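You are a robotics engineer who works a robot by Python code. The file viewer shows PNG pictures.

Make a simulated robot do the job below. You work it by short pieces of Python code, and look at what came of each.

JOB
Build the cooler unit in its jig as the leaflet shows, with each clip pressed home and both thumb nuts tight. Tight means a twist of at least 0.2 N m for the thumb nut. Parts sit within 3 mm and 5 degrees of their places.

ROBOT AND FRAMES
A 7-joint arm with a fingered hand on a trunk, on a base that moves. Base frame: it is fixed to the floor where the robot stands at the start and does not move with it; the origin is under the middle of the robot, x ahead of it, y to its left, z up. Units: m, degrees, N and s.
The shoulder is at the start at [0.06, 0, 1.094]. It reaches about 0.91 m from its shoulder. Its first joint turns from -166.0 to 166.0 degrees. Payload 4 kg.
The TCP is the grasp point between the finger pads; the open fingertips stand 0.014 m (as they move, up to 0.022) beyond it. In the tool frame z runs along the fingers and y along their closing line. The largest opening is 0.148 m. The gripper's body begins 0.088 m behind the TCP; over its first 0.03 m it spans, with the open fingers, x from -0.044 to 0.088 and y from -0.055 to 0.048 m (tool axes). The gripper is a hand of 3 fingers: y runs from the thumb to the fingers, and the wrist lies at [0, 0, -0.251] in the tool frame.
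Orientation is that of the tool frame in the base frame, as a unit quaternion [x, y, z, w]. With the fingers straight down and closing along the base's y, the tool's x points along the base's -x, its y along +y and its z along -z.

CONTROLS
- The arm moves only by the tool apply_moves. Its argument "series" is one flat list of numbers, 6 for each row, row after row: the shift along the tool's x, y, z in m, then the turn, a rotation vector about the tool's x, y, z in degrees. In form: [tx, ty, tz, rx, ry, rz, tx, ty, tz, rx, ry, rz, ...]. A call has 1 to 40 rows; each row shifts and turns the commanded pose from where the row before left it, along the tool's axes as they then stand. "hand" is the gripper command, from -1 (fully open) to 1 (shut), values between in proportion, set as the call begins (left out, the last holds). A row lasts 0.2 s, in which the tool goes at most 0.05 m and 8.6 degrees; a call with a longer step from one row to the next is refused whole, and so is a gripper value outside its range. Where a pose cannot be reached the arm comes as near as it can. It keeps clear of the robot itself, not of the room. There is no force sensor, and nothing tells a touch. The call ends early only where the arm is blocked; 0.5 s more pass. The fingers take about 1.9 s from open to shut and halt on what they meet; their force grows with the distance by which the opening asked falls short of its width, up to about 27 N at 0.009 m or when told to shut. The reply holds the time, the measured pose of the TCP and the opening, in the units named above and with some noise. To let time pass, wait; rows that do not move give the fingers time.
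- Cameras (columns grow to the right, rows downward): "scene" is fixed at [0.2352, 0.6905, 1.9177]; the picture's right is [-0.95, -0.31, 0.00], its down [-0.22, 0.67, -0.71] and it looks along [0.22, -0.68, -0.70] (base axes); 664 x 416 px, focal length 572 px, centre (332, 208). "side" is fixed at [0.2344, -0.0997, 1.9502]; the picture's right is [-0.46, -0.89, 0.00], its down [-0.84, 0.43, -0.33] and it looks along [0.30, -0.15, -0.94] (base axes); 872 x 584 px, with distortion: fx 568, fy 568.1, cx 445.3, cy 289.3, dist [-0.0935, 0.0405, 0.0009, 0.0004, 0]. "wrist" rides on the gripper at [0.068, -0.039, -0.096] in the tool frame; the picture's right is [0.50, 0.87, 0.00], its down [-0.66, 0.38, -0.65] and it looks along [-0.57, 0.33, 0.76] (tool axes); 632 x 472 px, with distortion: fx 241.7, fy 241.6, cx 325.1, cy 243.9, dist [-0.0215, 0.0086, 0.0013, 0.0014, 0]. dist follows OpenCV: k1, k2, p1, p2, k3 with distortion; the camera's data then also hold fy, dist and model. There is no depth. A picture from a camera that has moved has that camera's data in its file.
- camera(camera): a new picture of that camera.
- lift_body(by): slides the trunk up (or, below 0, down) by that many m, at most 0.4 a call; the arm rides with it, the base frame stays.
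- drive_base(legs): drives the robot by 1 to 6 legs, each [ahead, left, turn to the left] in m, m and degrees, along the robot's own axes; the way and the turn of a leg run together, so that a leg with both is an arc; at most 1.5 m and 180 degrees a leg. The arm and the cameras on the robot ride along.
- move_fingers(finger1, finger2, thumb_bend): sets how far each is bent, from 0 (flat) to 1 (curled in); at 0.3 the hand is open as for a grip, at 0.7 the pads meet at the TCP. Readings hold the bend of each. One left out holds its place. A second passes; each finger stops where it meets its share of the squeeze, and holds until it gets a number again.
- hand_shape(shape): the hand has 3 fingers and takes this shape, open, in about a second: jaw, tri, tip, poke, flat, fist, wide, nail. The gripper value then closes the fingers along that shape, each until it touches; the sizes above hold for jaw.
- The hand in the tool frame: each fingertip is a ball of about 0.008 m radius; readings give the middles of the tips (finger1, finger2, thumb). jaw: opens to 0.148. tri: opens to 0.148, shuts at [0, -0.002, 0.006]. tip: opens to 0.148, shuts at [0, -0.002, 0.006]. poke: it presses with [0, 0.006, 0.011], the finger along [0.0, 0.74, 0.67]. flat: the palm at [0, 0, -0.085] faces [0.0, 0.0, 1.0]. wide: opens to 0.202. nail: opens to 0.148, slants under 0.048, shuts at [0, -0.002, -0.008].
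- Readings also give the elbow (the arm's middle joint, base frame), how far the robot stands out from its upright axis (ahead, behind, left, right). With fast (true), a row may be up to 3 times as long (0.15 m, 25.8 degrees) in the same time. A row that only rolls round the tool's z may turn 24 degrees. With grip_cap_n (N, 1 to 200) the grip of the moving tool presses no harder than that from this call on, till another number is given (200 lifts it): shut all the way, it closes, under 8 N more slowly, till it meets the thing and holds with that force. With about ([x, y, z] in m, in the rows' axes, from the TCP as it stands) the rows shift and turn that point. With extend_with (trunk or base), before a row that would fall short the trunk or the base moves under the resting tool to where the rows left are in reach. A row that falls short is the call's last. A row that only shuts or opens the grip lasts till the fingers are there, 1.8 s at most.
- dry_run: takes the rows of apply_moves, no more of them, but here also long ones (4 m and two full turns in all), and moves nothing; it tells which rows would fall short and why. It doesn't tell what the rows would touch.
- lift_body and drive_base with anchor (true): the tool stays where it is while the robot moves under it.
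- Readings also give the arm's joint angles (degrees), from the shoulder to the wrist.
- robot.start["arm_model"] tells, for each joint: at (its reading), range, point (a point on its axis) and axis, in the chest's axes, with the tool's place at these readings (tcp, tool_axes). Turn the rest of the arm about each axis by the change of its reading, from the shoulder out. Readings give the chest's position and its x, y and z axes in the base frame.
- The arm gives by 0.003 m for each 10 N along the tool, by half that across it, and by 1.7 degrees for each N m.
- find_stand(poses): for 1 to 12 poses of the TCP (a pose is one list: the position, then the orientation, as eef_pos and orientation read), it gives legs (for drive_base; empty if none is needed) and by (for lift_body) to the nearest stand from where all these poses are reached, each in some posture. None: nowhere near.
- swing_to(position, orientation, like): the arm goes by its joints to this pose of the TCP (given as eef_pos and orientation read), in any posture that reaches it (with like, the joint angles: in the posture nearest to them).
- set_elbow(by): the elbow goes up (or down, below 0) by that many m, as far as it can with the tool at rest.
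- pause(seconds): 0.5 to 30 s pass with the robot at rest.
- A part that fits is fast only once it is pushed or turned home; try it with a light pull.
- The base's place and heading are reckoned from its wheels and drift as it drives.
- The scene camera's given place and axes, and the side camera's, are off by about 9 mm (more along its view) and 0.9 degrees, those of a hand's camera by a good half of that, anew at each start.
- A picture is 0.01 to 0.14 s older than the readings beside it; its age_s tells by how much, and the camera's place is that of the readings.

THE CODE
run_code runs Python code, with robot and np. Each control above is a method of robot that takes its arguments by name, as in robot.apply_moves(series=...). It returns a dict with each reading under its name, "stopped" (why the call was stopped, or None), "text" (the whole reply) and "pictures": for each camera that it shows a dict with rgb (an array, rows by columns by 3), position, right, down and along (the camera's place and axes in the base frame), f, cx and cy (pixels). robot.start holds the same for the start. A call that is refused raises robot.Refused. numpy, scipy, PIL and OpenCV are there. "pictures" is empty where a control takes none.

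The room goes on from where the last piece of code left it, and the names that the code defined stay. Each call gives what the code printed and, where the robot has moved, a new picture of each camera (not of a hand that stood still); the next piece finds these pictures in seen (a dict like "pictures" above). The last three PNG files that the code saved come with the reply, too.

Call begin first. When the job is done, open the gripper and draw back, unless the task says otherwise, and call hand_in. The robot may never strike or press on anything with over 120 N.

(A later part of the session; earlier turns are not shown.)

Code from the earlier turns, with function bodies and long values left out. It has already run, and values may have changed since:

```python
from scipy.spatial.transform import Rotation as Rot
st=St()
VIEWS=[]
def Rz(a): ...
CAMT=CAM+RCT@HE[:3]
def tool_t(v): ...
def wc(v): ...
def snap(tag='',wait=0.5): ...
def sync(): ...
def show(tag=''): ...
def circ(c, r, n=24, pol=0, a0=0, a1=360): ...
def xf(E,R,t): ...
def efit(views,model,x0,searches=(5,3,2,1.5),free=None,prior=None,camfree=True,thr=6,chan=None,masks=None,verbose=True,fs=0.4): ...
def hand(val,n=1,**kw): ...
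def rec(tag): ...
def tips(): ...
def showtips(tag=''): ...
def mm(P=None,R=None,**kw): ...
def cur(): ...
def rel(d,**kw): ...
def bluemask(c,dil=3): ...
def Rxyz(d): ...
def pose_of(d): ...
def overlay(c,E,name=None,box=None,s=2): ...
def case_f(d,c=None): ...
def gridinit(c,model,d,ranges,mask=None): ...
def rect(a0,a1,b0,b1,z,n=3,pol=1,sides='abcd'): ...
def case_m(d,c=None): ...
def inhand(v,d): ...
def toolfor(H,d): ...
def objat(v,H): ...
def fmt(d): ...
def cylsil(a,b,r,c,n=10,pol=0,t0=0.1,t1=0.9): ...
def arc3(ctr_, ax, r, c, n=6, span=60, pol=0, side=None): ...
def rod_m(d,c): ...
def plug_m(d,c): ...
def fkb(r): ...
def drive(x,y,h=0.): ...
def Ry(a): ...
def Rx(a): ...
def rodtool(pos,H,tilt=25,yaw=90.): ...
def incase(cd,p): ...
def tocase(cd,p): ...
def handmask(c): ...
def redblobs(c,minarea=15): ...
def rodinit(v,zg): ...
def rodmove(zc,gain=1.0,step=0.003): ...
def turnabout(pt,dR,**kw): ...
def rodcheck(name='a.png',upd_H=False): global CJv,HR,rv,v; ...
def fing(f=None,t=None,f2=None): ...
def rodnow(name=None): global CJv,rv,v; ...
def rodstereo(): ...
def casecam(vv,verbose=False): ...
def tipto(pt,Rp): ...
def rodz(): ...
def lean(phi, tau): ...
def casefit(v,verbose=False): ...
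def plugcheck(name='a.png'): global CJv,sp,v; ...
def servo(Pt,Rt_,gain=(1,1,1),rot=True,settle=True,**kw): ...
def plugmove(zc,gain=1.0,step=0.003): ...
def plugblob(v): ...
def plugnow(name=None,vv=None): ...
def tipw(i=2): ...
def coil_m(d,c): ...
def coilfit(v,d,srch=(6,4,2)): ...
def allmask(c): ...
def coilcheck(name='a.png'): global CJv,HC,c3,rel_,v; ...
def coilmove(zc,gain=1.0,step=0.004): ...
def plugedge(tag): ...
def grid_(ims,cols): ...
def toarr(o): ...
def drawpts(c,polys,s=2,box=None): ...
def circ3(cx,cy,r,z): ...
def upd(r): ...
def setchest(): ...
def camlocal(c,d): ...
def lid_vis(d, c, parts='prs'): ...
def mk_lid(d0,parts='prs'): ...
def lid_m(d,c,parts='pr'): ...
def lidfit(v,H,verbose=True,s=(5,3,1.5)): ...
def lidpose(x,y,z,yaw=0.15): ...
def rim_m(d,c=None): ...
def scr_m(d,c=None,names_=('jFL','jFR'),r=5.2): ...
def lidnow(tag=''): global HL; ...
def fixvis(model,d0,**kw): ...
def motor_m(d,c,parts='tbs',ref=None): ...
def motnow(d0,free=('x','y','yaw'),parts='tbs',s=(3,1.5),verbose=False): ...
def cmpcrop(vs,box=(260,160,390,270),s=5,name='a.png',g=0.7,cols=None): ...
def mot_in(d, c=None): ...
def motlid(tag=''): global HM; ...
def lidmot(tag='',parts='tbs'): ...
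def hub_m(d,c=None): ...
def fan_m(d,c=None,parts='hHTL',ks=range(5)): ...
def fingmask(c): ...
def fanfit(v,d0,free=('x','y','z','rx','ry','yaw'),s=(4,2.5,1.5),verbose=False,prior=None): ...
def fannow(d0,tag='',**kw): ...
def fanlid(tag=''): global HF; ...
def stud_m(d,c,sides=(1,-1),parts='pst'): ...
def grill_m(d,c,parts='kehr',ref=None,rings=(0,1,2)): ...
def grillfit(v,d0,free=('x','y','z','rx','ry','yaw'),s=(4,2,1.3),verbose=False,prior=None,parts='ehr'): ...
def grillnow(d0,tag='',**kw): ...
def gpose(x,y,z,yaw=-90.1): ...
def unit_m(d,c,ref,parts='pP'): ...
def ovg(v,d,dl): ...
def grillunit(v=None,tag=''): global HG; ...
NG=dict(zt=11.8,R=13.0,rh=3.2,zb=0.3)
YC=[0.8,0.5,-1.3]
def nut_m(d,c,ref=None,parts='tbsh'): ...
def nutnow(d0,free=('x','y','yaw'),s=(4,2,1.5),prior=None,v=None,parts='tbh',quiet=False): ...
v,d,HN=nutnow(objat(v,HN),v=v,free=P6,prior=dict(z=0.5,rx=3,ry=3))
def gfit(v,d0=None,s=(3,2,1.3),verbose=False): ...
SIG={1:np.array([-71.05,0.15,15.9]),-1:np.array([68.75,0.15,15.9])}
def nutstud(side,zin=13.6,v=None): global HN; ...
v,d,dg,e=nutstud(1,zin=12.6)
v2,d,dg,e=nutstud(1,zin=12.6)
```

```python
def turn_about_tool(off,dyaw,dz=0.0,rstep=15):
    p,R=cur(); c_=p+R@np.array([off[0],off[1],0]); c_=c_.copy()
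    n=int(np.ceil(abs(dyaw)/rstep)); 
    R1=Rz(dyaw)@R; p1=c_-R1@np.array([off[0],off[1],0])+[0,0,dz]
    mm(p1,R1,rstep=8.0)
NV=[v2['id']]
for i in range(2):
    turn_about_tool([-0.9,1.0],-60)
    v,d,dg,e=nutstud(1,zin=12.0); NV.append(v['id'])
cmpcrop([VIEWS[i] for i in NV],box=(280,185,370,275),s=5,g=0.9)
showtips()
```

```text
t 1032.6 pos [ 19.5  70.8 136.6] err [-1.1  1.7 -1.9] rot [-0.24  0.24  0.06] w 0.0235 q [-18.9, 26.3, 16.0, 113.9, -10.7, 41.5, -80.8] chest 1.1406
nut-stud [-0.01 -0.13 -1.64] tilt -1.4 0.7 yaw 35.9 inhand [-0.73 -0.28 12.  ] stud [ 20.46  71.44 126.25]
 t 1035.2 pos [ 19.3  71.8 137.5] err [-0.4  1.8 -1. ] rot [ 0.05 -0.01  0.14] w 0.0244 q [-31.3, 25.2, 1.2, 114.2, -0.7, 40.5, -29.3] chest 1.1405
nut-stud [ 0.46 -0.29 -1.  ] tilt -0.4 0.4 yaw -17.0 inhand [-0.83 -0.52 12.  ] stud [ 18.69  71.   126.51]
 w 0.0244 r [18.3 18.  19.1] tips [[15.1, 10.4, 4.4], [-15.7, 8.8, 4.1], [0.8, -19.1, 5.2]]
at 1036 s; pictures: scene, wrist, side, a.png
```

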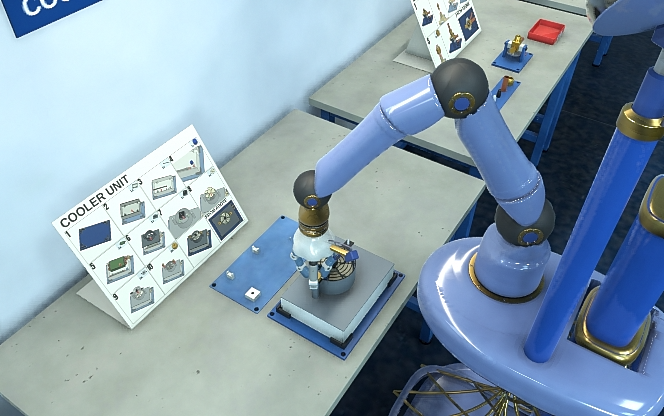

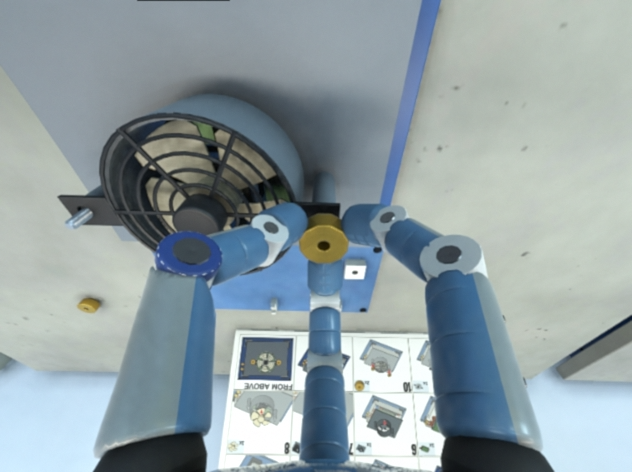

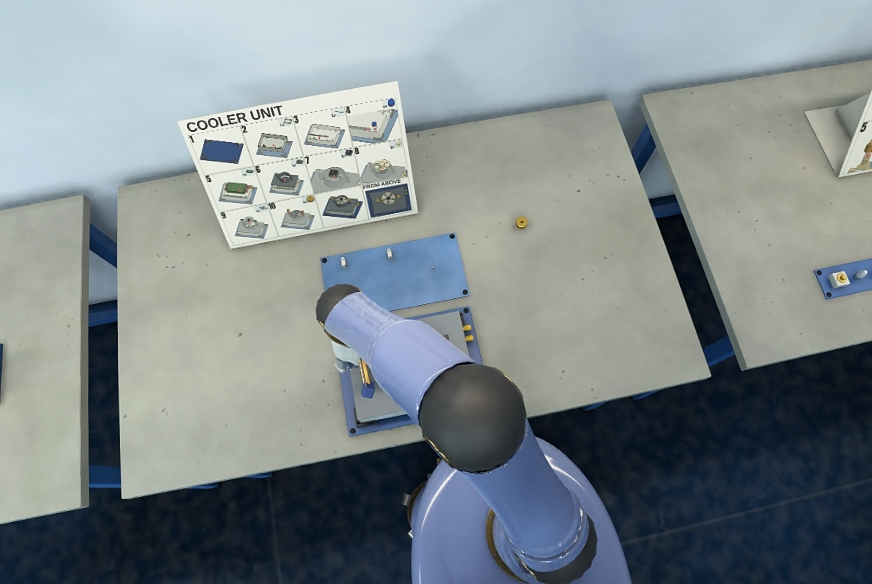

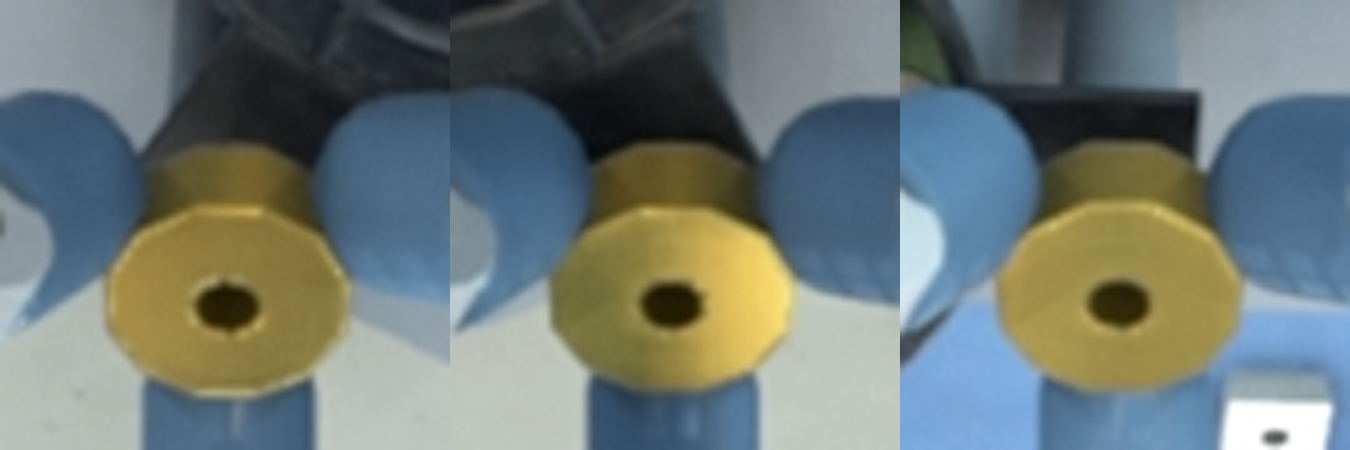

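```python
def nutz(side,v=None,z0=None,s=(4,2,1.5),quiet=False):
    if v is None: v=snap('nut z')
    dg=gfit(v); Rg_,tg_=pose_of(dg); s_=Rg_@SIG[side]+tg_
    c=wc(v); w_=s_[:2]-c['position'][:2]*1000; w_/=np.linalg.norm(w_); t_=np.array([-w_[1],w_[0]])
    p,R=tool_t(v)
    zz=(p[2]*1e3-12.3) if z0 is None else s_[2]+z0
    best=None
    def model(d,c): 
        q_=dict(x=s_[0]+d['t']*t_[0],y=s_[1]+d['t']*t_[1],z=d['z'],rx=0,ry=0,yaw=d['yaw']); return nut_m(q_,c,ref=ref)
    y0=np.degrees(np.arctan2(w_[1],w_[0]))-15
    ref=dict(x=s_[0],y=s_[1],z=zz,rx=0,ry=0,yaw=y0)
    d=efit([v['id']],model,dict(t=0.,z=zz,yaw=y0),searches=s,chan=YC,camfree=False,verbose=False)
    q_=dict(x=s_[0]+d['t']*t_[0],y=s_[1]+d['t']*t_[1],z=d['z'],rx=0,ry=0,yaw=d['yaw'])
    H=inhand(v,q_)
    if not quiet: print('nut z vs stud tip %.2f side %.2f yaw%%30 %.1f inhand'%(d['z']-s_[2],d['t'],d['yaw']%30),H[1].round(2),'tcp-stud',(p*1e3-s_).round(2))
    return v,q_,d['z']-s_[2],p*1e3-s_
for i in NV: nutz(1,VIEWS[i])
for i in range(2):
    rel([0,0,-1.8],step=0.001); v,q_,z_,e=nutz(1)
```

```text
nut z vs stud tip -0.12 side -0.10 yaw%30 11.3 inhand [-0.87  0.69 12.06] tcp-stud [ 0.81 -0.77 11.93]
nut z vs stud tip -1.64 side 0.09 yaw%30 28.1 inhand [-0.76 -0.1  12.  ] tcp-stud [-0.74 -0.23 10.37]
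nut z vs stud tip -0.35 side -0.20 yaw%30 26.6 inhand [-0.39 -0.66 11.35] tcp-stud [-0.02  0.56 11.  ]
 t 1036.3 pos [ 19.6  71.9 136.2] err [-0.1  1.9 -0.5] rot [ 0.08 -0.01  0.07] w 0.0245 q [-31.3, 25.4, 1.2, 114.2, -0.7, 40.3, -29.3] chest 1.1405
nut z vs stud tip -1.94 side -0.28 yaw%30 6.4 inhand [-0.41 -0.59 11.27] tcp-stud [-0.08  0.41  9.34]
 t 1037.5 pos [ 18.9  71.1 133.4] err [-0.8  1.1 -1.5] rot [ 0.04  0.02 -0.  ] w 0.0244 q [-31.2, 25.6, 1.2, 114.5, -0.7, 39.9, -29.3] chest 1.1405
nut z vs stud tip -3.87 side -0.63 yaw%30 5.5 inhand [-0.42 -0.45 10.97] tcp-stud [-0.14 -0.05  7.1 ]
at 1038 s; pictures: scene, wrist, side
```

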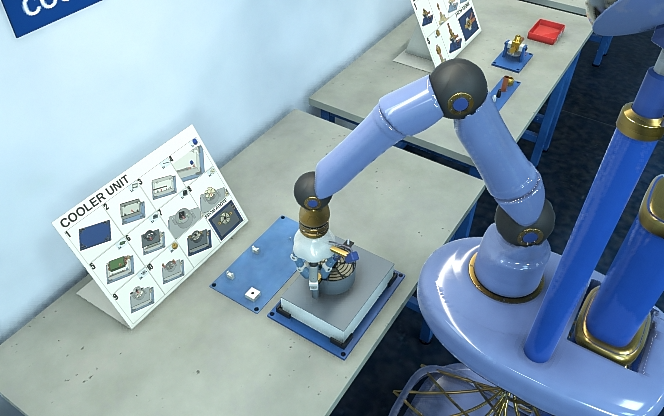

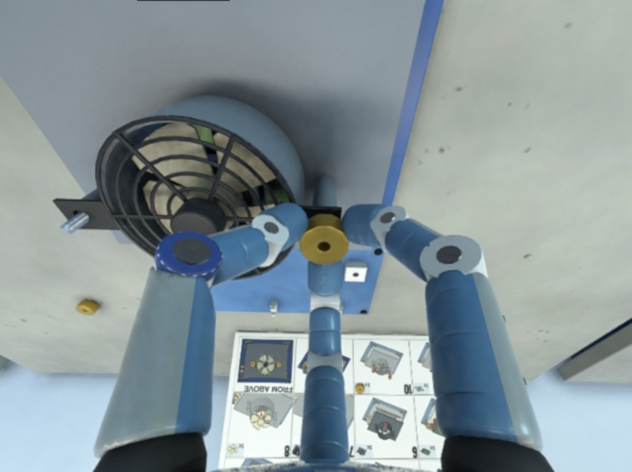

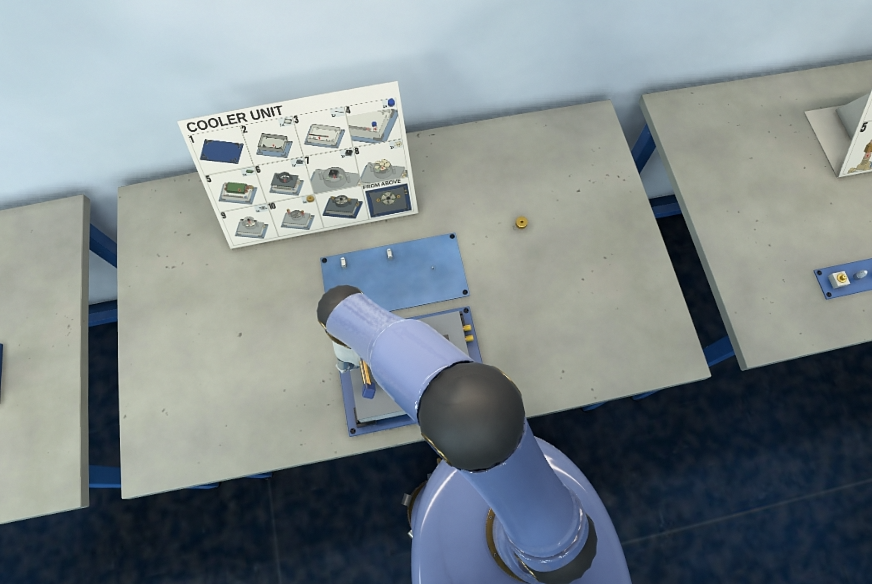

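```python
for i in range(3):
    rel([0,0.2,-1.8],step=0.001); v,q_,z_,e=nutz(1)
    if e[2]<2.5: break
showtips()
overlay(v['id'],nut_m(q_,wc(v)),'a.png',box=(260,160,400,280),s=7)
```

```text
t 1038.9 pos [ 19.3  71.3 131.5] err [-0.3  1.1 -1.6] rot [0.05 0.03 0.05] w 0.0231 q [-31.2, 25.9, 1.2, 114.5, -0.8, 39.6, -29.3] chest 1.1406
nut z vs stud tip -5.28 side -0.43 yaw%30 0.9 inhand [ 0.09 -0.44 10.26] tcp-stud [ 0.3  -0.09  4.98]
 t 1039.9 pos [ 19.4  72.  131.3] err [-0.3  1.6  0.1] rot [0.02 0.03 0.02] w 0.023 q [-31.3, 26.0, 1.2, 114.4, -0.8, 39.6, -29.2] chest 1.1405
nut z vs stud tip -5.29 side -0.36 yaw%30 1.9 inhand [-0.03 -0.77 10.12] tcp-stud [0.35 0.33 4.83]
 t 1040.8 pos [ 20.   71.8 131.1] err [0.4 1.2 1.6] rot [-0.01  0.06  0.06] w 0.0229 q [-31.2, 26.1, 1.2, 114.3, -0.8, 39.6, -29.3] chest 1.1406
nut z vs stud tip -5.29 side -0.31 yaw%30 2.0 inhand [ 0.13 -0.76  9.77] tcp-stud [0.49 0.29 4.48]
 w 0.0229 r [18.3 17.9 19. ] tips [[15.1, 10.4, 4.4], [-15.6, 8.7, 6.6], [0.0, -19.0, 4.4]]
at 1041 s; pictures: scene, wrist, side, a.png
```

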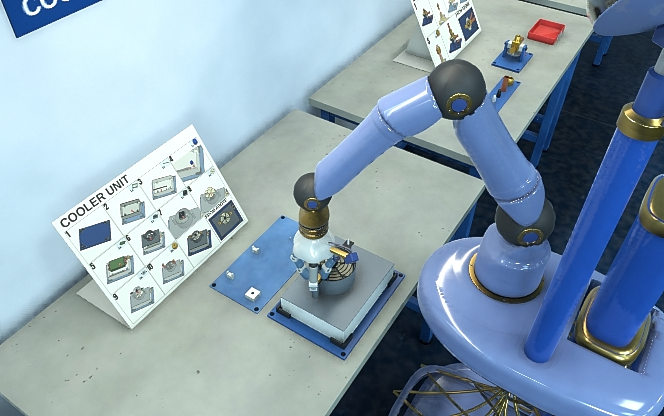

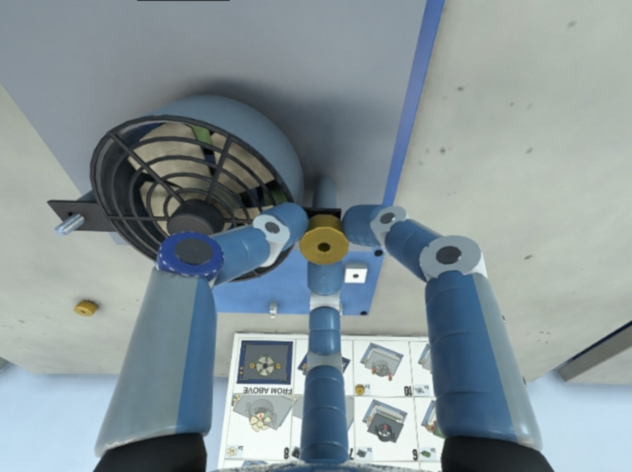

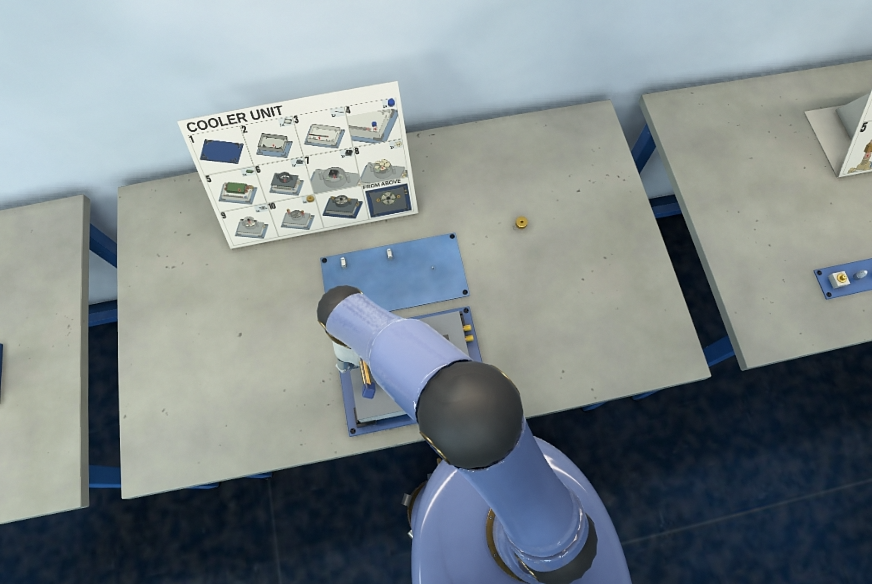

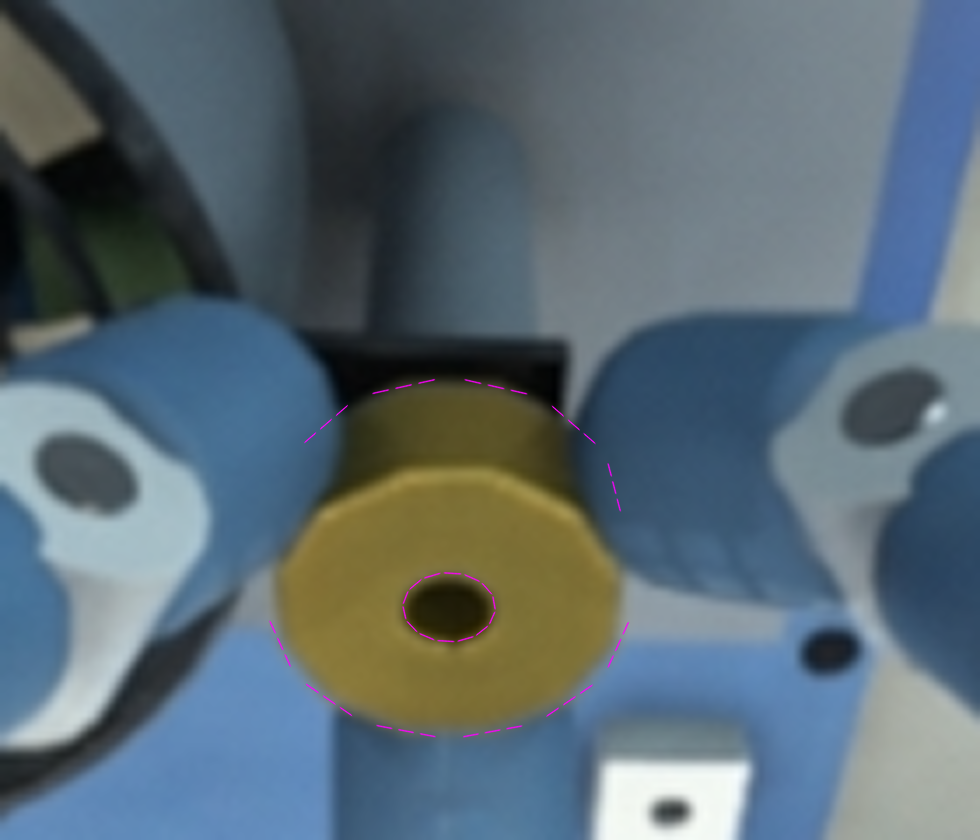

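```python
rel([0,0,1.2])
for i in range(3):
    turn_about_tool([0,-0.3],-60,dz=-0.2)
    v,q_,z_,e=nutz(1,z0=-5.5)
showtips()
overlay(v['id'],nut_m(q_,wc(v)),'a.png',box=(260,160,400,280),s=7)
```

```text
t 1041.6 pos [ 19.7  72.2 131.1] err [0.1 1.6 0.4] rot [-0.01  0.06  0.12] w 0.0229 q [-31.3, 26.1, 1.2, 114.3, -0.8, 39.6, -29.3] chest 1.1405
 t 1043.6 pos [ 19.8  70.7 130.9] err [-0.   0.4  0.4] rot [-0.19 -0.02  0.14] w 0.0244 q [-42.7, 26.6, -12.4, 114.3, 8.3, 40.0, 22.9] chest 1.1405
nut z vs stud tip -5.07 side -0.13 yaw%30 28.0 inhand [-0.33 -0.19 10.46] tcp-stud [0.06 0.3  5.39]
 t 1046.2 pos [ 19.1  69.7 130.5] err [-0.5 -0.4  0.2] rot [-0.21  0.1  -0.17] w 0.0227 q [-55.0, 28.8, -27.6, 114.3, 19.4, 41.6, 73.6] chest 1.1407
nut z vs stud tip -5.56 side 0.68 yaw%30 7.5 inhand [-0.3  -0.04 10.52] tcp-stud [ 0.88 -0.16  4.96]
 t 1048.7 pos [ 18.4  70.2 130.6] err [-1.   0.2  0.5] rot [-0.14  0.13  0.27] w 0.0237 q [-66.4, 32.9, -42.3, 114.2, 31.2, 44.9, 123.3] chest 1.1405
nut z vs stud tip -6.25 side 0.26 yaw%30 0.8 inhand [ 0.22 -0.7   9.8 ] tcp-stud [-0.49 -0.76  3.56]
 w 0.023 r [17.5 17.4 18.5] tips [[15.1, 8.9, 4.4], [-14.9, 8.9, 5.3], [-0.3, -18.5, 5.1]]
at 1049 s; pictures: scene, wrist, side, a.png
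```

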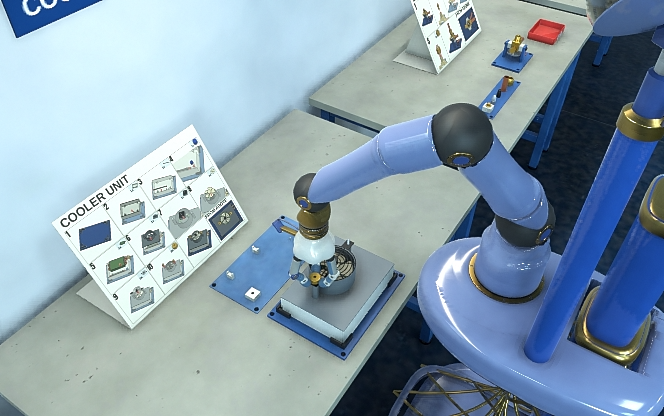

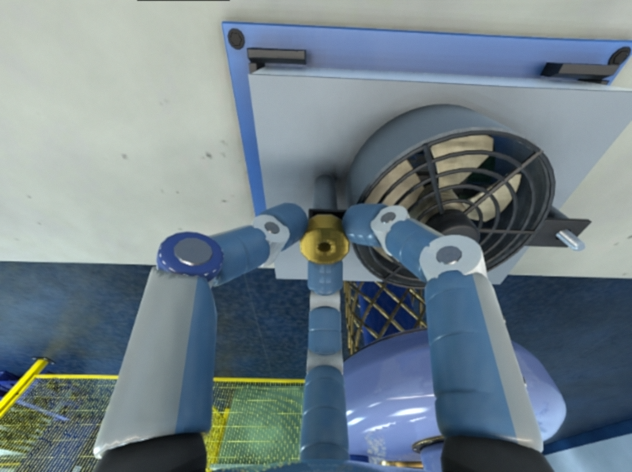

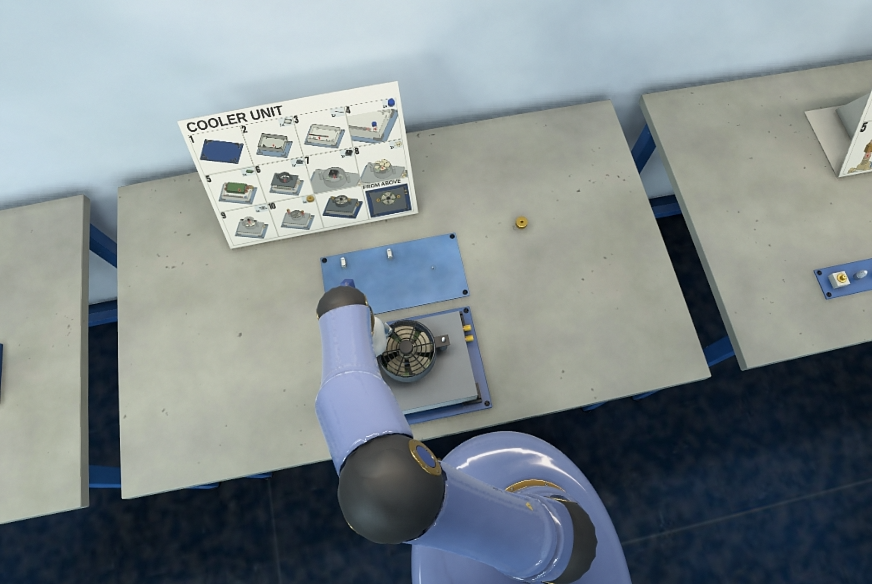

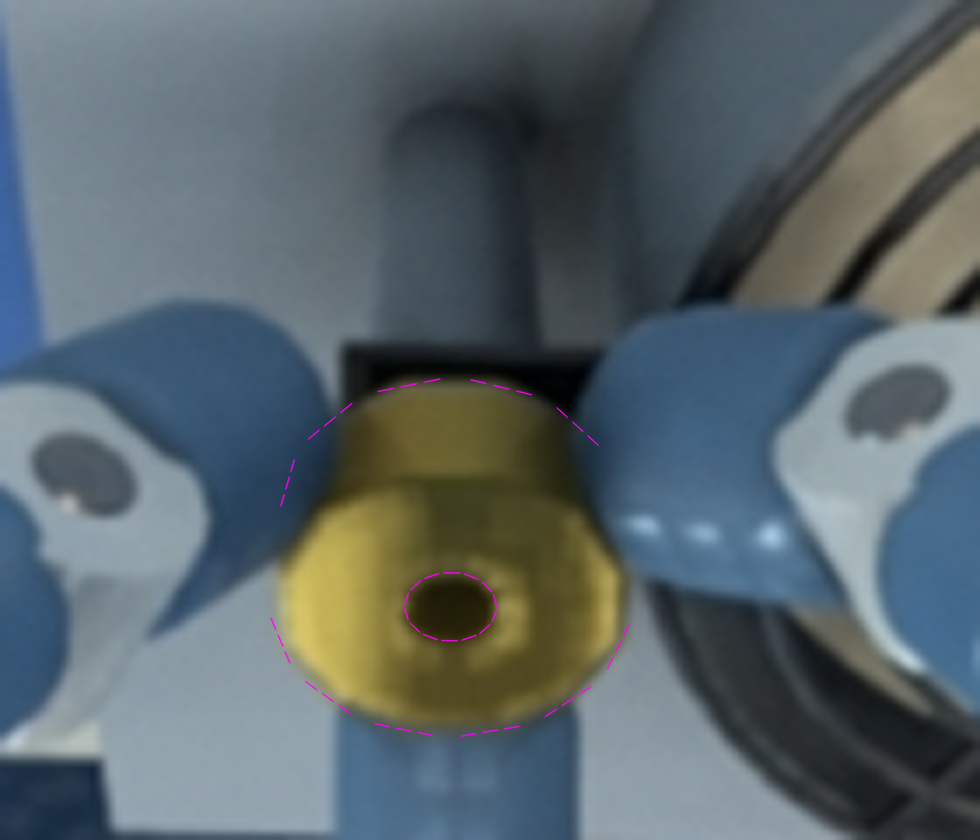

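```python
rel([0,0,2.0],step=0.001); va,q_,z_,e=nutz(1,z0=-6)
rel([0,0,2.0],step=0.001); vb,q_,z_,e=nutz(1,z0=-6)
cmpcrop([v,va,vb],box=(280,185,370,275),s=5,g=0.9)
```

```text
t 1049.8 pos [ 18.4  69.1 131.5] err [-0.9 -0.9 -0.6] rot [-0.19  0.14  0.22] w 0.0226 q [-66.5, 32.7, -42.5, 114.3, 31.0, 45.0, 123.4] chest 1.1404
nut z vs stud tip -6.24 side 0.32 yaw%30 0.6 inhand [ 0.23 -0.78 10.66] tcp-stud [-0.54 -0.87  4.42]
 t 1050.9 pos [ 17.7  69.9 132.2] err [-1.6 -0.2 -1.9] rot [-0.18  0.18  0.26] w 0.0215 q [-66.6, 32.6, -42.5, 114.3, 30.9, 45.1, 123.5] chest 1.1403
nut z vs stud tip -6.09 side 0.32 yaw%30 0.6 inhand [ 0.17 -0.67 11.58] tcp-stud [-0.42 -0.81  5.49]
at 1051 s; pictures: scene, wrist, side, a.png
```

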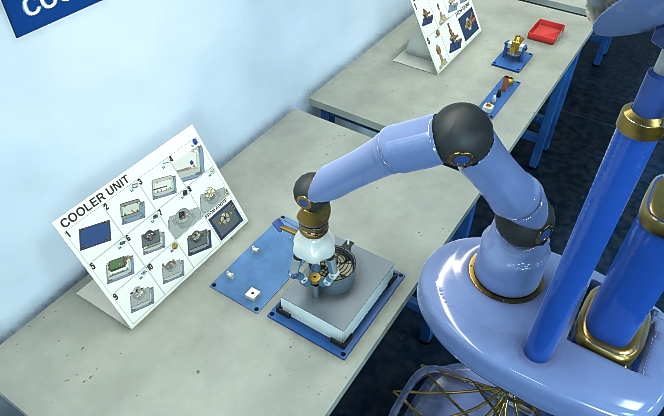

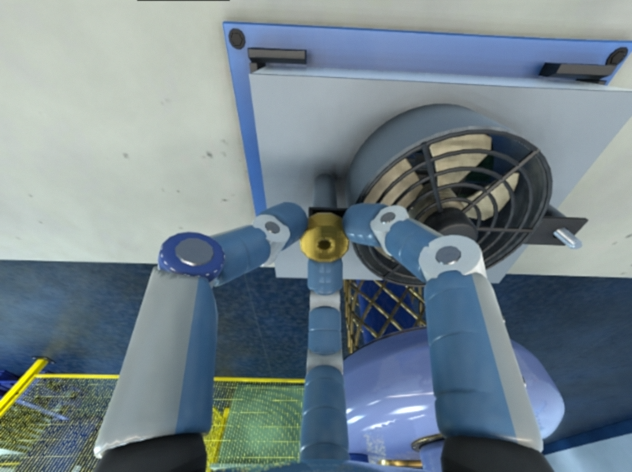

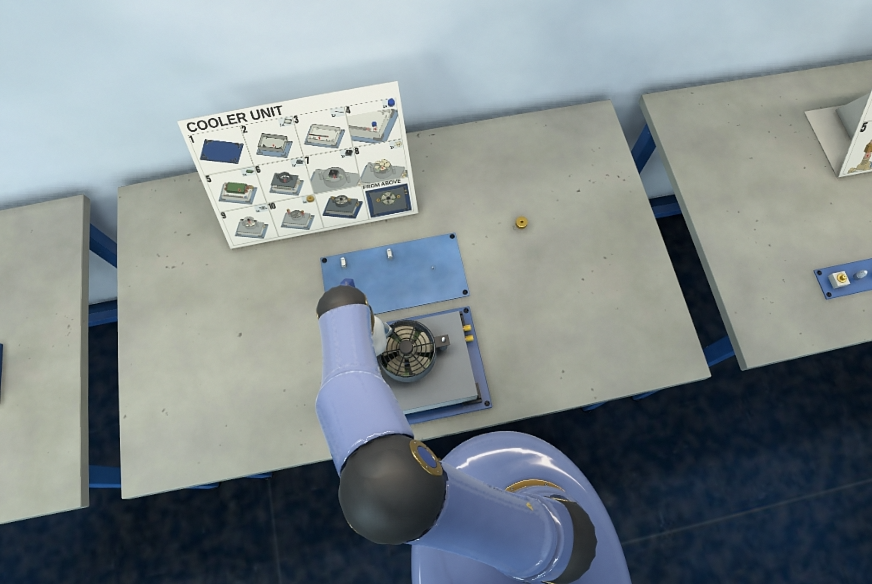

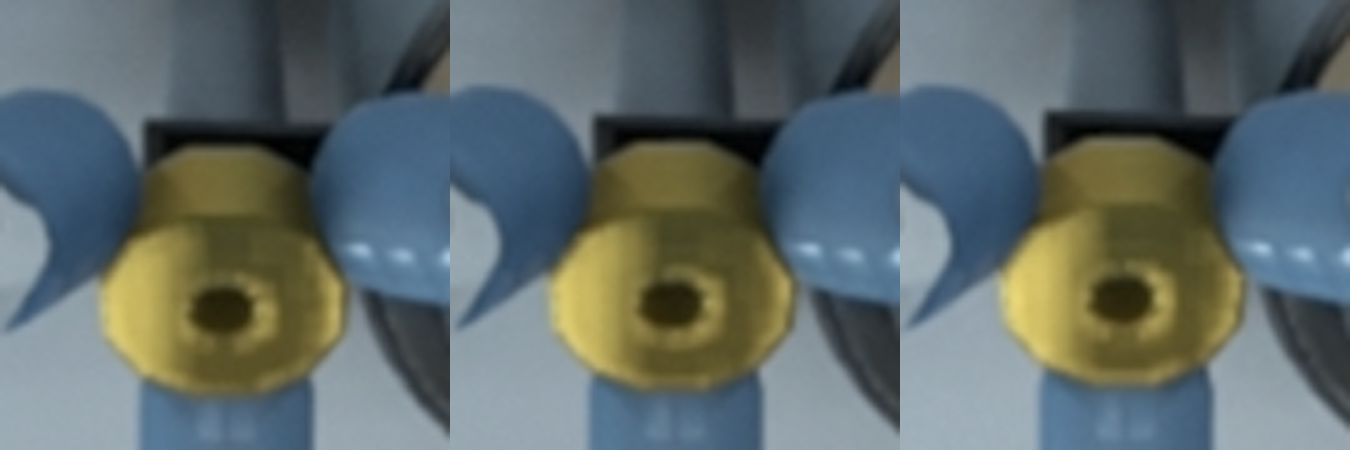

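```python
def roll(dyaw,step=15.0,**kw):
    n=int(np.ceil(abs(dyaw)/step-1e-6)); a=-dyaw/n
    r=robot.apply_moves(series=[0,0,0,0,0,float(a)]*n,**kw)
    st.R=st.R@Rot.from_rotvec([0,0,np.radians(-dyaw)]).as_matrix()
    upd(r)
    if r['stopped']:
        print('STOPPED',r['stopped'],r['text'][:300]); sync()
    show()
    return r
def nut_c(d,c,ref):
    # round stand-in for the 12-gon: does not depend on its yaw
    C_=camlocal(c,ref)['position']*1000; a0=np.degrees(np.arctan2(-C_[1],-C_[0]))
    E=[circ([0,0,NG['zt']],13.15,n=18,pol=1,a0=a0-85,a1=a0+85),circ([0,0,0.3],13.15,n=8,pol=1,a0=a0+145,a1=a0+215),circ([0,0,NG['zt']-0.3],NG['rh'],n=14,pol=-1)]
    return xf(np.vstack(E[:2] if d.get('nohole') else E),*pose_of(d))
def nutz(side,v=None,z0=None,s=(4,2,1.5),quiet=False):
    if v is None: v=snap('nut z')
    dg=gfit(v); Rg_,tg_=pose_of(dg); s_=Rg_@SIG[side]+tg_
    c=wc(v); w_=s_[:2]-c['position'][:2]*1000; w_/=np.linalg.norm(w_); t_=np.array([-w_[1],w_[0]])
    p,R=tool_t(v)
    zz=(p[2]*1e3-12.3) if z0 is None else s_[2]+z0
    ref=dict(x=s_[0],y=s_[1],z=zz,rx=0,ry=0,yaw=0)
    nh=(zz-s_[2])<-8
    mk=lambda d: dict(x=s_[0]+d['t']*t_[0],y=s_[1]+d['t']*t_[1],z=d['z'],rx=0,ry=0,yaw=0,nohole=nh)
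    d=efit([v['id']],lambda d,c:nut_c(mk(d),c,ref),dict(t=0.,z=zz),searches=s,chan=YC,camfree=False,verbose=False)
    q_=mk(d); H=inhand(v,q_)
    if not quiet: print('nut z vs stud tip %.2f side %.2f inhand'%(d['z']-s_[2],d['t']),H[1].round(2),'tcp-stud',(p*1e3-s_).round(2),'grill',[round(float(dg[k]),1) for k in ('x','y','z','yaw')])
    return v,q_,d['z']-s_[2],p*1e3-s_
for i in range(NV[0],len(VIEWS)): nutz(1,VIEWS[i])
hand(0.45,n=2); showtips()
rel([0,0,2.0])
roll(180,20); v,q_,z_,e=nutz(1,z0=-6)
roll(120,20); v,q_,z_,e=nutz(1,z0=-6)
```

```text
nut z vs stud tip -0.07 side -0.05 inhand [-0.84  0.73 12.  ] tcp-stud [ 0.81 -0.77 11.93] grill [18.4, 1.2, 110.5, -90.1]
nut z vs stud tip -1.87 side 0.16 inhand [-0.73 -0.04 12.24] tcp-stud [-0.74 -0.23 10.37] grill [19.5, 0.4, 110.3, -90.7]
nut z vs stud tip -0.55 side -0.26 inhand [-0.41 -0.71 11.55] tcp-stud [-0.02  0.56 11.  ] grill [18.4, -0.0, 110.6, -90.1]
nut z vs stud tip -2.06 side -0.26 inhand [-0.39 -0.56 11.4 ] tcp-stud [-0.08  0.41  9.34] grill [19.0, 0.4, 110.6, -90.1]
nut z vs stud tip -4.03 side -0.57 inhand [-0.39 -0.4  11.13] tcp-stud [-0.14 -0.05  7.1 ] grill [18.4, 0.2, 110.4, -90.1]
nut z vs stud tip -5.72 side -0.44 inhand [ 0.09 -0.45 10.7 ] tcp-stud [ 0.3  -0.09  4.98] grill [18.2, 0.2, 110.7, -90.1]
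nut z vs stud tip -5.75 side -0.44 inhand [-0.07 -0.84 10.58] tcp-stud [0.35 0.33 4.83] grill [18.2, 0.5, 110.6, -90.1]
nut z vs stud tip -5.67 side -0.46 inhand [ 0.06 -0.88 10.15] tcp-stud [0.49 0.29 4.48] grill [18.4, 0.7, 110.7, -90.0]
nut z vs stud tip -5.15 side -0.20 inhand [-0.36 -0.26 10.54] tcp-stud [0.06 0.3  5.39] grill [19.3, -1.0, 109.5, -90.1]
nut z vs stud tip -5.79 side 0.73 inhand [-0.27  0.01 10.74] tcp-stud [ 0.88 -0.16  4.96] grill [17.4, -1.0, 109.4, -90.0]
nut z vs stud tip -6.85 side 0.54 inhand [ 0.36 -0.47 10.41] tcp-stud [-0.49 -0.76  3.56] grill [18.1, 0.1, 111.1, -90.1]
nut z vs stud tip -6.43 side 0.22 inhand [ 0.18 -0.87 10.85] tcp-stud [-0.54 -0.87  4.42] grill [18.2, -0.4, 110.9, -90.2]
nut z vs stud tip -6.25 side 0.27 inhand [ 0.15 -0.71 11.74] tcp-stud [-0.42 -0.81  5.49] grill [17.7, 0.1, 110.8, -90.1]
 w 0.0392 r [27.7 27.9 28.8] tips [[24.0, 13.9, 6.4], [-24.2, 13.9, 6.6], [-0.8, -28.8, 6.4]]
 t 1053.4 pos [ 17.6  70.5 135.4] err [-1.7  0.5 -0.7] rot [-0.2   0.2   0.26] w 0.0392 q [-66.9, 32.3, -42.8, 114.1, 30.5, 45.6, 123.9] chest 1.1404
 t 1055.9 pos [ 19.6  72.2 135.3] err [ 0.3  2.2 -0.8] rot [-0.06 -0.02  0.22] w 0.0392 q [-32.2, 25.6, 0.2, 114.1, -0.2, 40.3, -29.8] chest 1.1411
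nut z vs stud tip -6.37 side -0.45 inhand [-0.08 -1.23 15.13] tcp-stud [0.51 0.7  8.76] grill [18.4, 0.2, 110.5, -90.1]
 t 1058.0 pos [ 18.5  71.1 134.3] err [-0.8  1.1 -1.8] rot [-0.22 -0.09  0.15] w 0.0392 q [-9.6, 28.2, 27.7, 114.3, -19.5, 42.0, -133.1] chest 1.141
nut z vs stud tip -6.76 side -0.09 inhand [ 0.33  0.38 15.07] tcp-stud [0.43 0.44 8.31] grill [17.9, -0.1, 110.2, -90.1]
at 1058 s; pictures: scene, wrist, side
```

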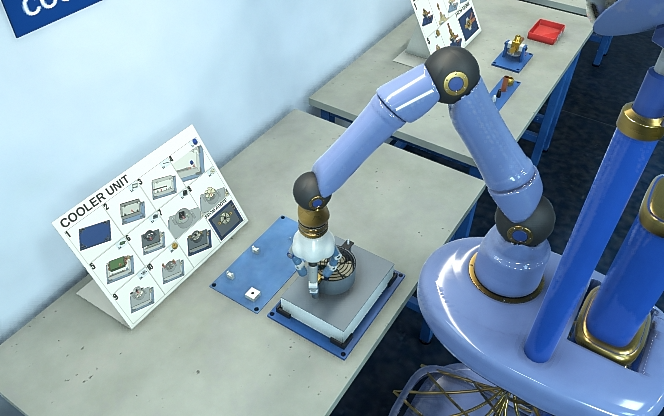

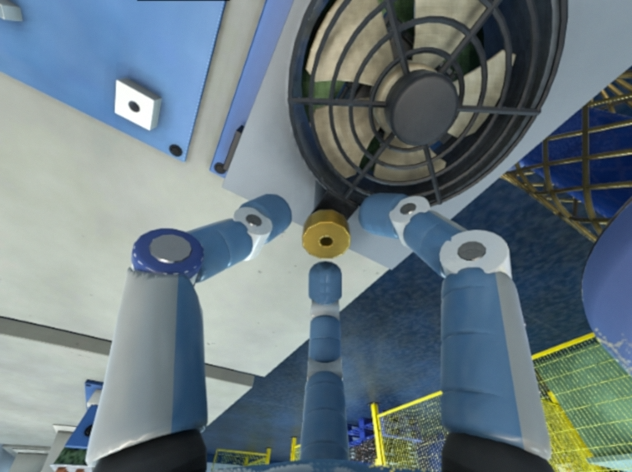

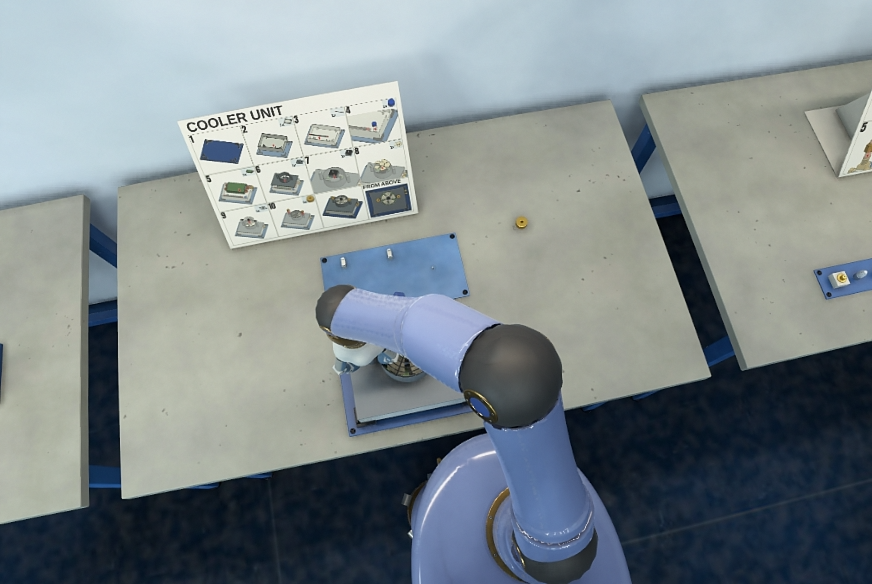

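```python
NZ={1:-6.76,-1:0.0}
def stroke(side,e,zin=13.2,cap=8,ang=300,tcpmin=1.9):
    # e: tcp minus stud tip, measured with the hand open at the wound-back yaw
    tz=max(NZ[side]+zin,tcpmin)
    rel([-0.7*e[0],-0.7*e[1],tz-e[2]],step=0.002,quiet=True) if False else rel([-0.7*e[0],-0.7*e[1],tz-e[2]],step=0.002)
    hand(1.0,n=2,grip_cap_n=cap)
    va=snap('gripped'); 
    roll(-ang,15)
    vb=snap('turned'); showtips()
    hand(0.45,n=2); rel([0,0,1.0])
    roll(ang,22)
    v,q_,z_,e=nutz(side,z0=NZ[side]-1.0); NZ[side]=z_
    return e,va,vb,v
e,va,vb,v=stroke(1,e)
e,va2,vb2,v2=stroke(1,e)
cmpcrop([va,vb,v,va2,vb2,v2],box=(280,185,370,275),s=5,g=0.9,cols=3)
```

```text
t 1059.0 pos [ 18.7  71.  132.7] err [-0.3  1.2 -1.6] rot [-0.2  -0.07 -0.06] w 0.0392 q [-9.7, 28.5, 27.5, 114.2, -19.6, 41.8, -132.9] chest 1.141
 t 1066.1 pos [ 18.2  71.3 134.1] err [-0.8  1.5 -0.2] rot [-0.13  0.18  0.16] w 0.0205 q [-66.9, 32.6, -42.8, 114.0, 30.9, 45.5, 123.8] chest 1.1403
 w 0.021 r [18.6 18.8 18.2] tips [[15.9, 9.7, 5.6], [-16.4, 9.2, 6.2], [-0.4, -18.2, 6.1]]
 t 1069.4 pos [ 18.   71.1 134.9] err [-1.1  1.3 -0.3] rot [-0.14  0.13  0.13] w 0.0405 q [-67.0, 32.4, -42.9, 114.1, 30.7, 45.5, 123.9] chest 1.1403
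 t 1072.7 pos [ 18.6  71.7 134.4] err [-0.4  1.9 -0.9] rot [-0.13  0.12  0.33] w 0.0405 q [-9.2, 28.4, 28.1, 114.0, -19.4, 42.3, -133.5] chest 1.1405
nut z vs stud tip -7.45 side 0.06 inhand [-0.88  0.26 15.06] tcp-stud [ 0.27 -0.89  7.61] grill [18.1, 1.3, 110.2, -90.1]
 t 1073.7 pos [ 18.1  71.9 132.6] err [-0.7  1.5 -0.8] rot [-0.06  0.12 -0.06] w 0.0405 q [-9.4, 28.6, 27.9, 114.1, -19.5, 42.0, -133.0] chest 1.1405
 t 1080.0 pos [ 18.9  71.1 132.2] err [ 0.1  0.7 -1.2] rot [-0.15 -0.12 -0.19] w 0.0197 q [-67.3, 32.9, -43.3, 114.3, 31.6, 45.0, 123.5] chest 1.1408
 w 0.0197 r [18.6 18.7 18.4] tips [[15.9, 9.7, 5.9], [-16.0, 9.6, 5.4], [-0.3, -18.4, 6.1]]
 t 1082.5 pos [ 18.1  71.2 133.1] err [-0.8  0.8 -1.2] rot [-0.16 -0.05  0.08] w 0.0415 q [-67.4, 32.8, -43.3, 114.2, 31.4, 45.2, 123.5] chest 1.1408
 t 1085.7 pos [ 18.3  72.4 132.9] err [-0.5  2.  -1.5] rot [-0.1  -0.07  0.23] w 0.0415 q [-9.2, 28.6, 28.3, 114.2, -20.0, 41.9, -132.7] chest 1.1415
nut z vs stud tip -8.69 side 0.30 inhand [ 0.36 -0.98 14.91] tcp-stud [-1.27  0.2   6.21] grill [18.0, 0.3, 110.2, -90.2]
at 1086 s; pictures: scene, wrist, side, a.png
```

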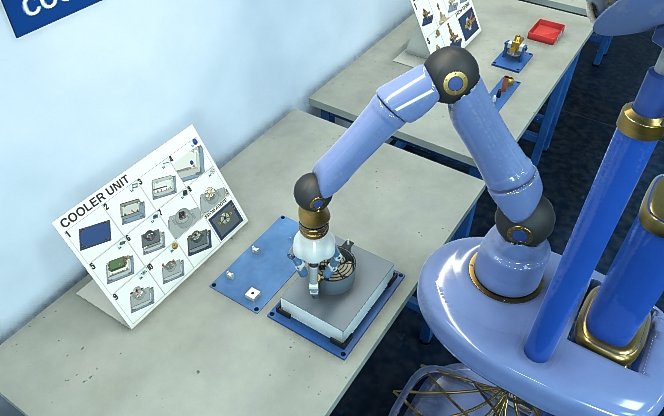

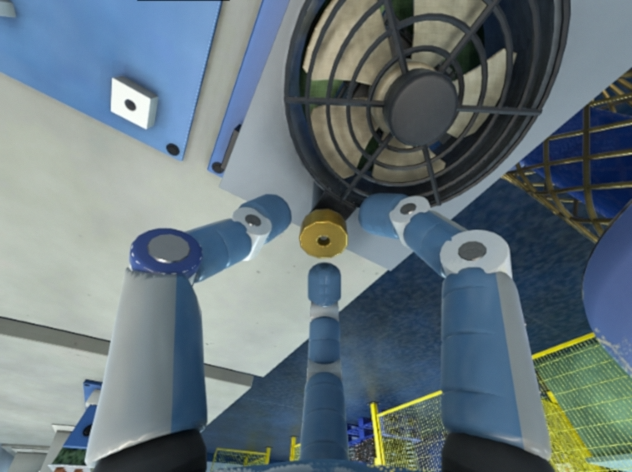

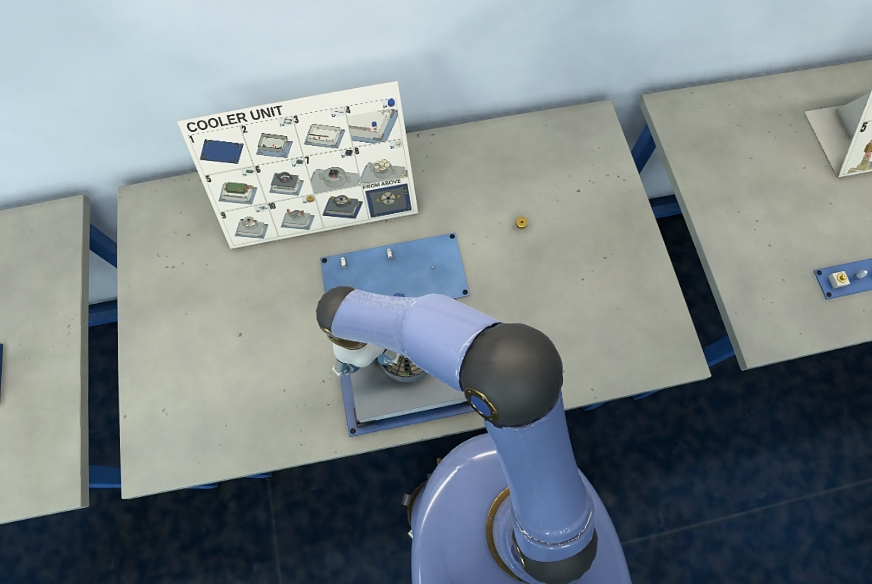

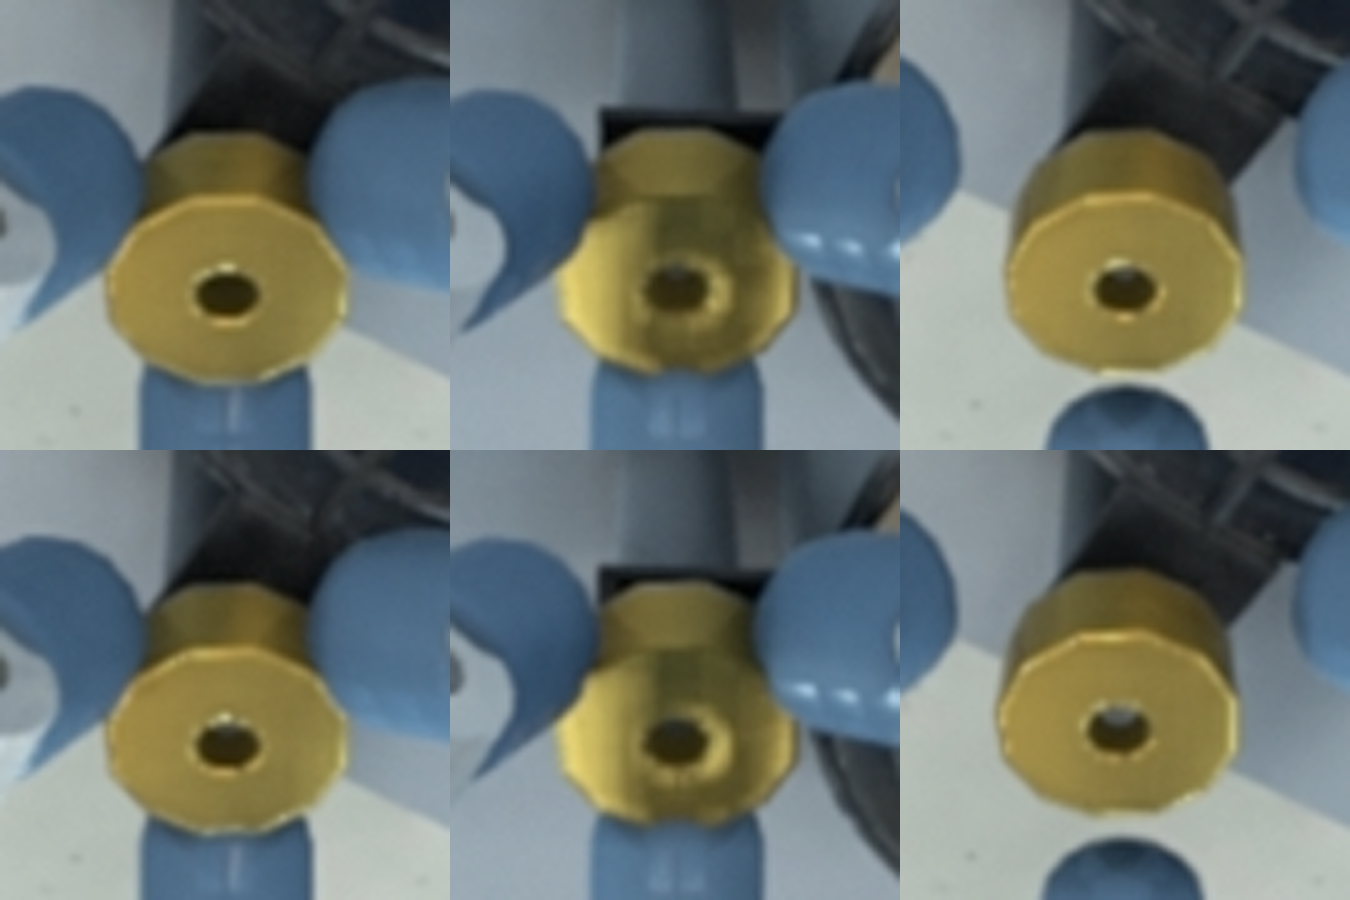

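```python
vs=[]
for i in range(3):
    e,va,vb,v=stroke(1,e); vs+=[va,vb,v]
cmpcrop(vs,box=(280,185,370,275),s=4,g=0.9,cols=3)
```

```text
t 1086.8 pos [ 19.   72.2 131.7] err [-0.7  1.9 -1. ] rot [-0.04 -0.01  0.13] w 0.0415 q [-9.2, 28.8, 28.2, 114.1, -20.0, 41.8, -132.7] chest 1.1415
 t 1093.7 pos [ 18.1  70.8 131.1] err [-1.6  0.6 -1.5] rot [ 0.04  0.31 -0.2 ] w 0.023 q [-67.6, 33.4, -44.0, 114.2, 32.7, 45.6, 122.5] chest 1.1411
 w 0.023 r [18.  18.5 18.2] tips [[15.9, 8.5, 6.9], [-16.4, 8.6, 4.9], [-0.8, -18.2, 6.2]]
 t 1096.0 pos [ 19.1  71.3 133.1] err [-0.6  1.1 -0.5] rot [0.   0.24 0.09] w 0.0408 q [-67.7, 33.3, -44.1, 114.0, 32.4, 45.8, 122.5] chest 1.1412
 t 1099.3 pos [ 18.6  71.8 132.4] err [-1.1  1.6 -1.3] rot [-0.29 -0.06  0.58] w 0.041 q [-10.0, 28.5, 27.3, 114.2, -19.5, 41.8, -133.5] chest 1.142
nut z vs stud tip -9.45 side 0.18 inhand [-0.36  0.09 15.38] tcp-stud [-0.06 -0.38  5.92] grill [17.7, 0.9, 109.9, -90.2]
 t 1100.4 pos [ 18.6  71.5 129.5] err [-1.2  1.  -2. ] rot [-0.23 -0.02  0.19] w 0.041 q [-10.2, 28.8, 27.0, 114.3, -19.6, 41.4, -133.1] chest 1.142
 t 1106.9 pos [ 19.4  71.  130.3] err [-0.4  0.5 -1.2] rot [-0.08  0.23  0.1 ] w 0.0213 q [-67.8, 33.8, -44.3, 114.0, 33.0, 45.7, 122.0] chest 1.1411
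 w 0.0209 r [19.1 18.9 17.7] tips [[15.9, 10.5, 6.2], [-16.1, 9.9, 4.8], [-0.1, -17.7, 6.4]]
 t 1109.4 pos [ 20.2  70.5 131.9] err [ 0.4  0.  -0.6] rot [-0.11  0.18  0.28] w 0.0396 q [-67.8, 33.7, -44.4, 113.9, 32.8, 45.8, 121.9] chest 1.1411
 t 1112.7 pos [ 19.4  71.5 131.5] err [-0.4  1.  -1. ] rot [-0.41  0.16  0.53] w 0.0396 q [-10.3, 28.8, 26.9, 113.8, -19.3, 42.1, -133.7] chest 1.1412
nut z vs stud tip -10.18 side 0.26 inhand [ 0.18  0.95 15.08] tcp-stud [0.76 0.17 4.9 ] grill [17.7, 1.0, 110.4, -90.3]
 t 1113.7 pos [ 18.2  71.7 130.2] err [-1.   1.3 -0.5] rot [-0.3   0.14  0.26] w 0.0396 q [-10.4, 28.8, 26.8, 114.1, -19.3, 41.7, -133.4] chest 1.1412
 t 1120.2 pos [ 19.9  71.6 130.5] err [ 0.7  1.2 -0.1] rot [ 0.15 -0.09  0.21] w 0.0183 q [-67.9, 33.7, -44.3, 114.2, 33.3, 45.2, 121.7] chest 1.1412
 w 0.019 r [18.4 18.8 16.6] tips [[18.2, 3.0, 4.4], [-15.7, 10.4, 5.7], [-0.6, -16.6, 6.5]]
 t 1122.4 pos [ 18.4  70.8 130.5] err [-0.8  0.4 -1.1] rot [ 0.01 -0.04  0.31] w 0.0402 q [-68.0, 33.5, -44.3, 114.4, 33.0, 45.2, 121.8] chest 1.1412
 t 1125.7 pos [ 18.8  71.2 129.8] err [-0.5  0.8 -1.8] rot [-0.16 -0.17  0.22] w 0.0402 q [-11.3, 28.4, 25.6, 114.4, -18.6, 41.0, -134.0] chest 1.142
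nut z vs stud tip -9.69 side 0.18 inhand [ 0.9   0.55 14.63] tcp-stud [0.32 0.86 4.94] grill [17.9, -0.2, 109.1, -90.1]
at 1126 s; pictures: scene, wrist, side, a.png
```

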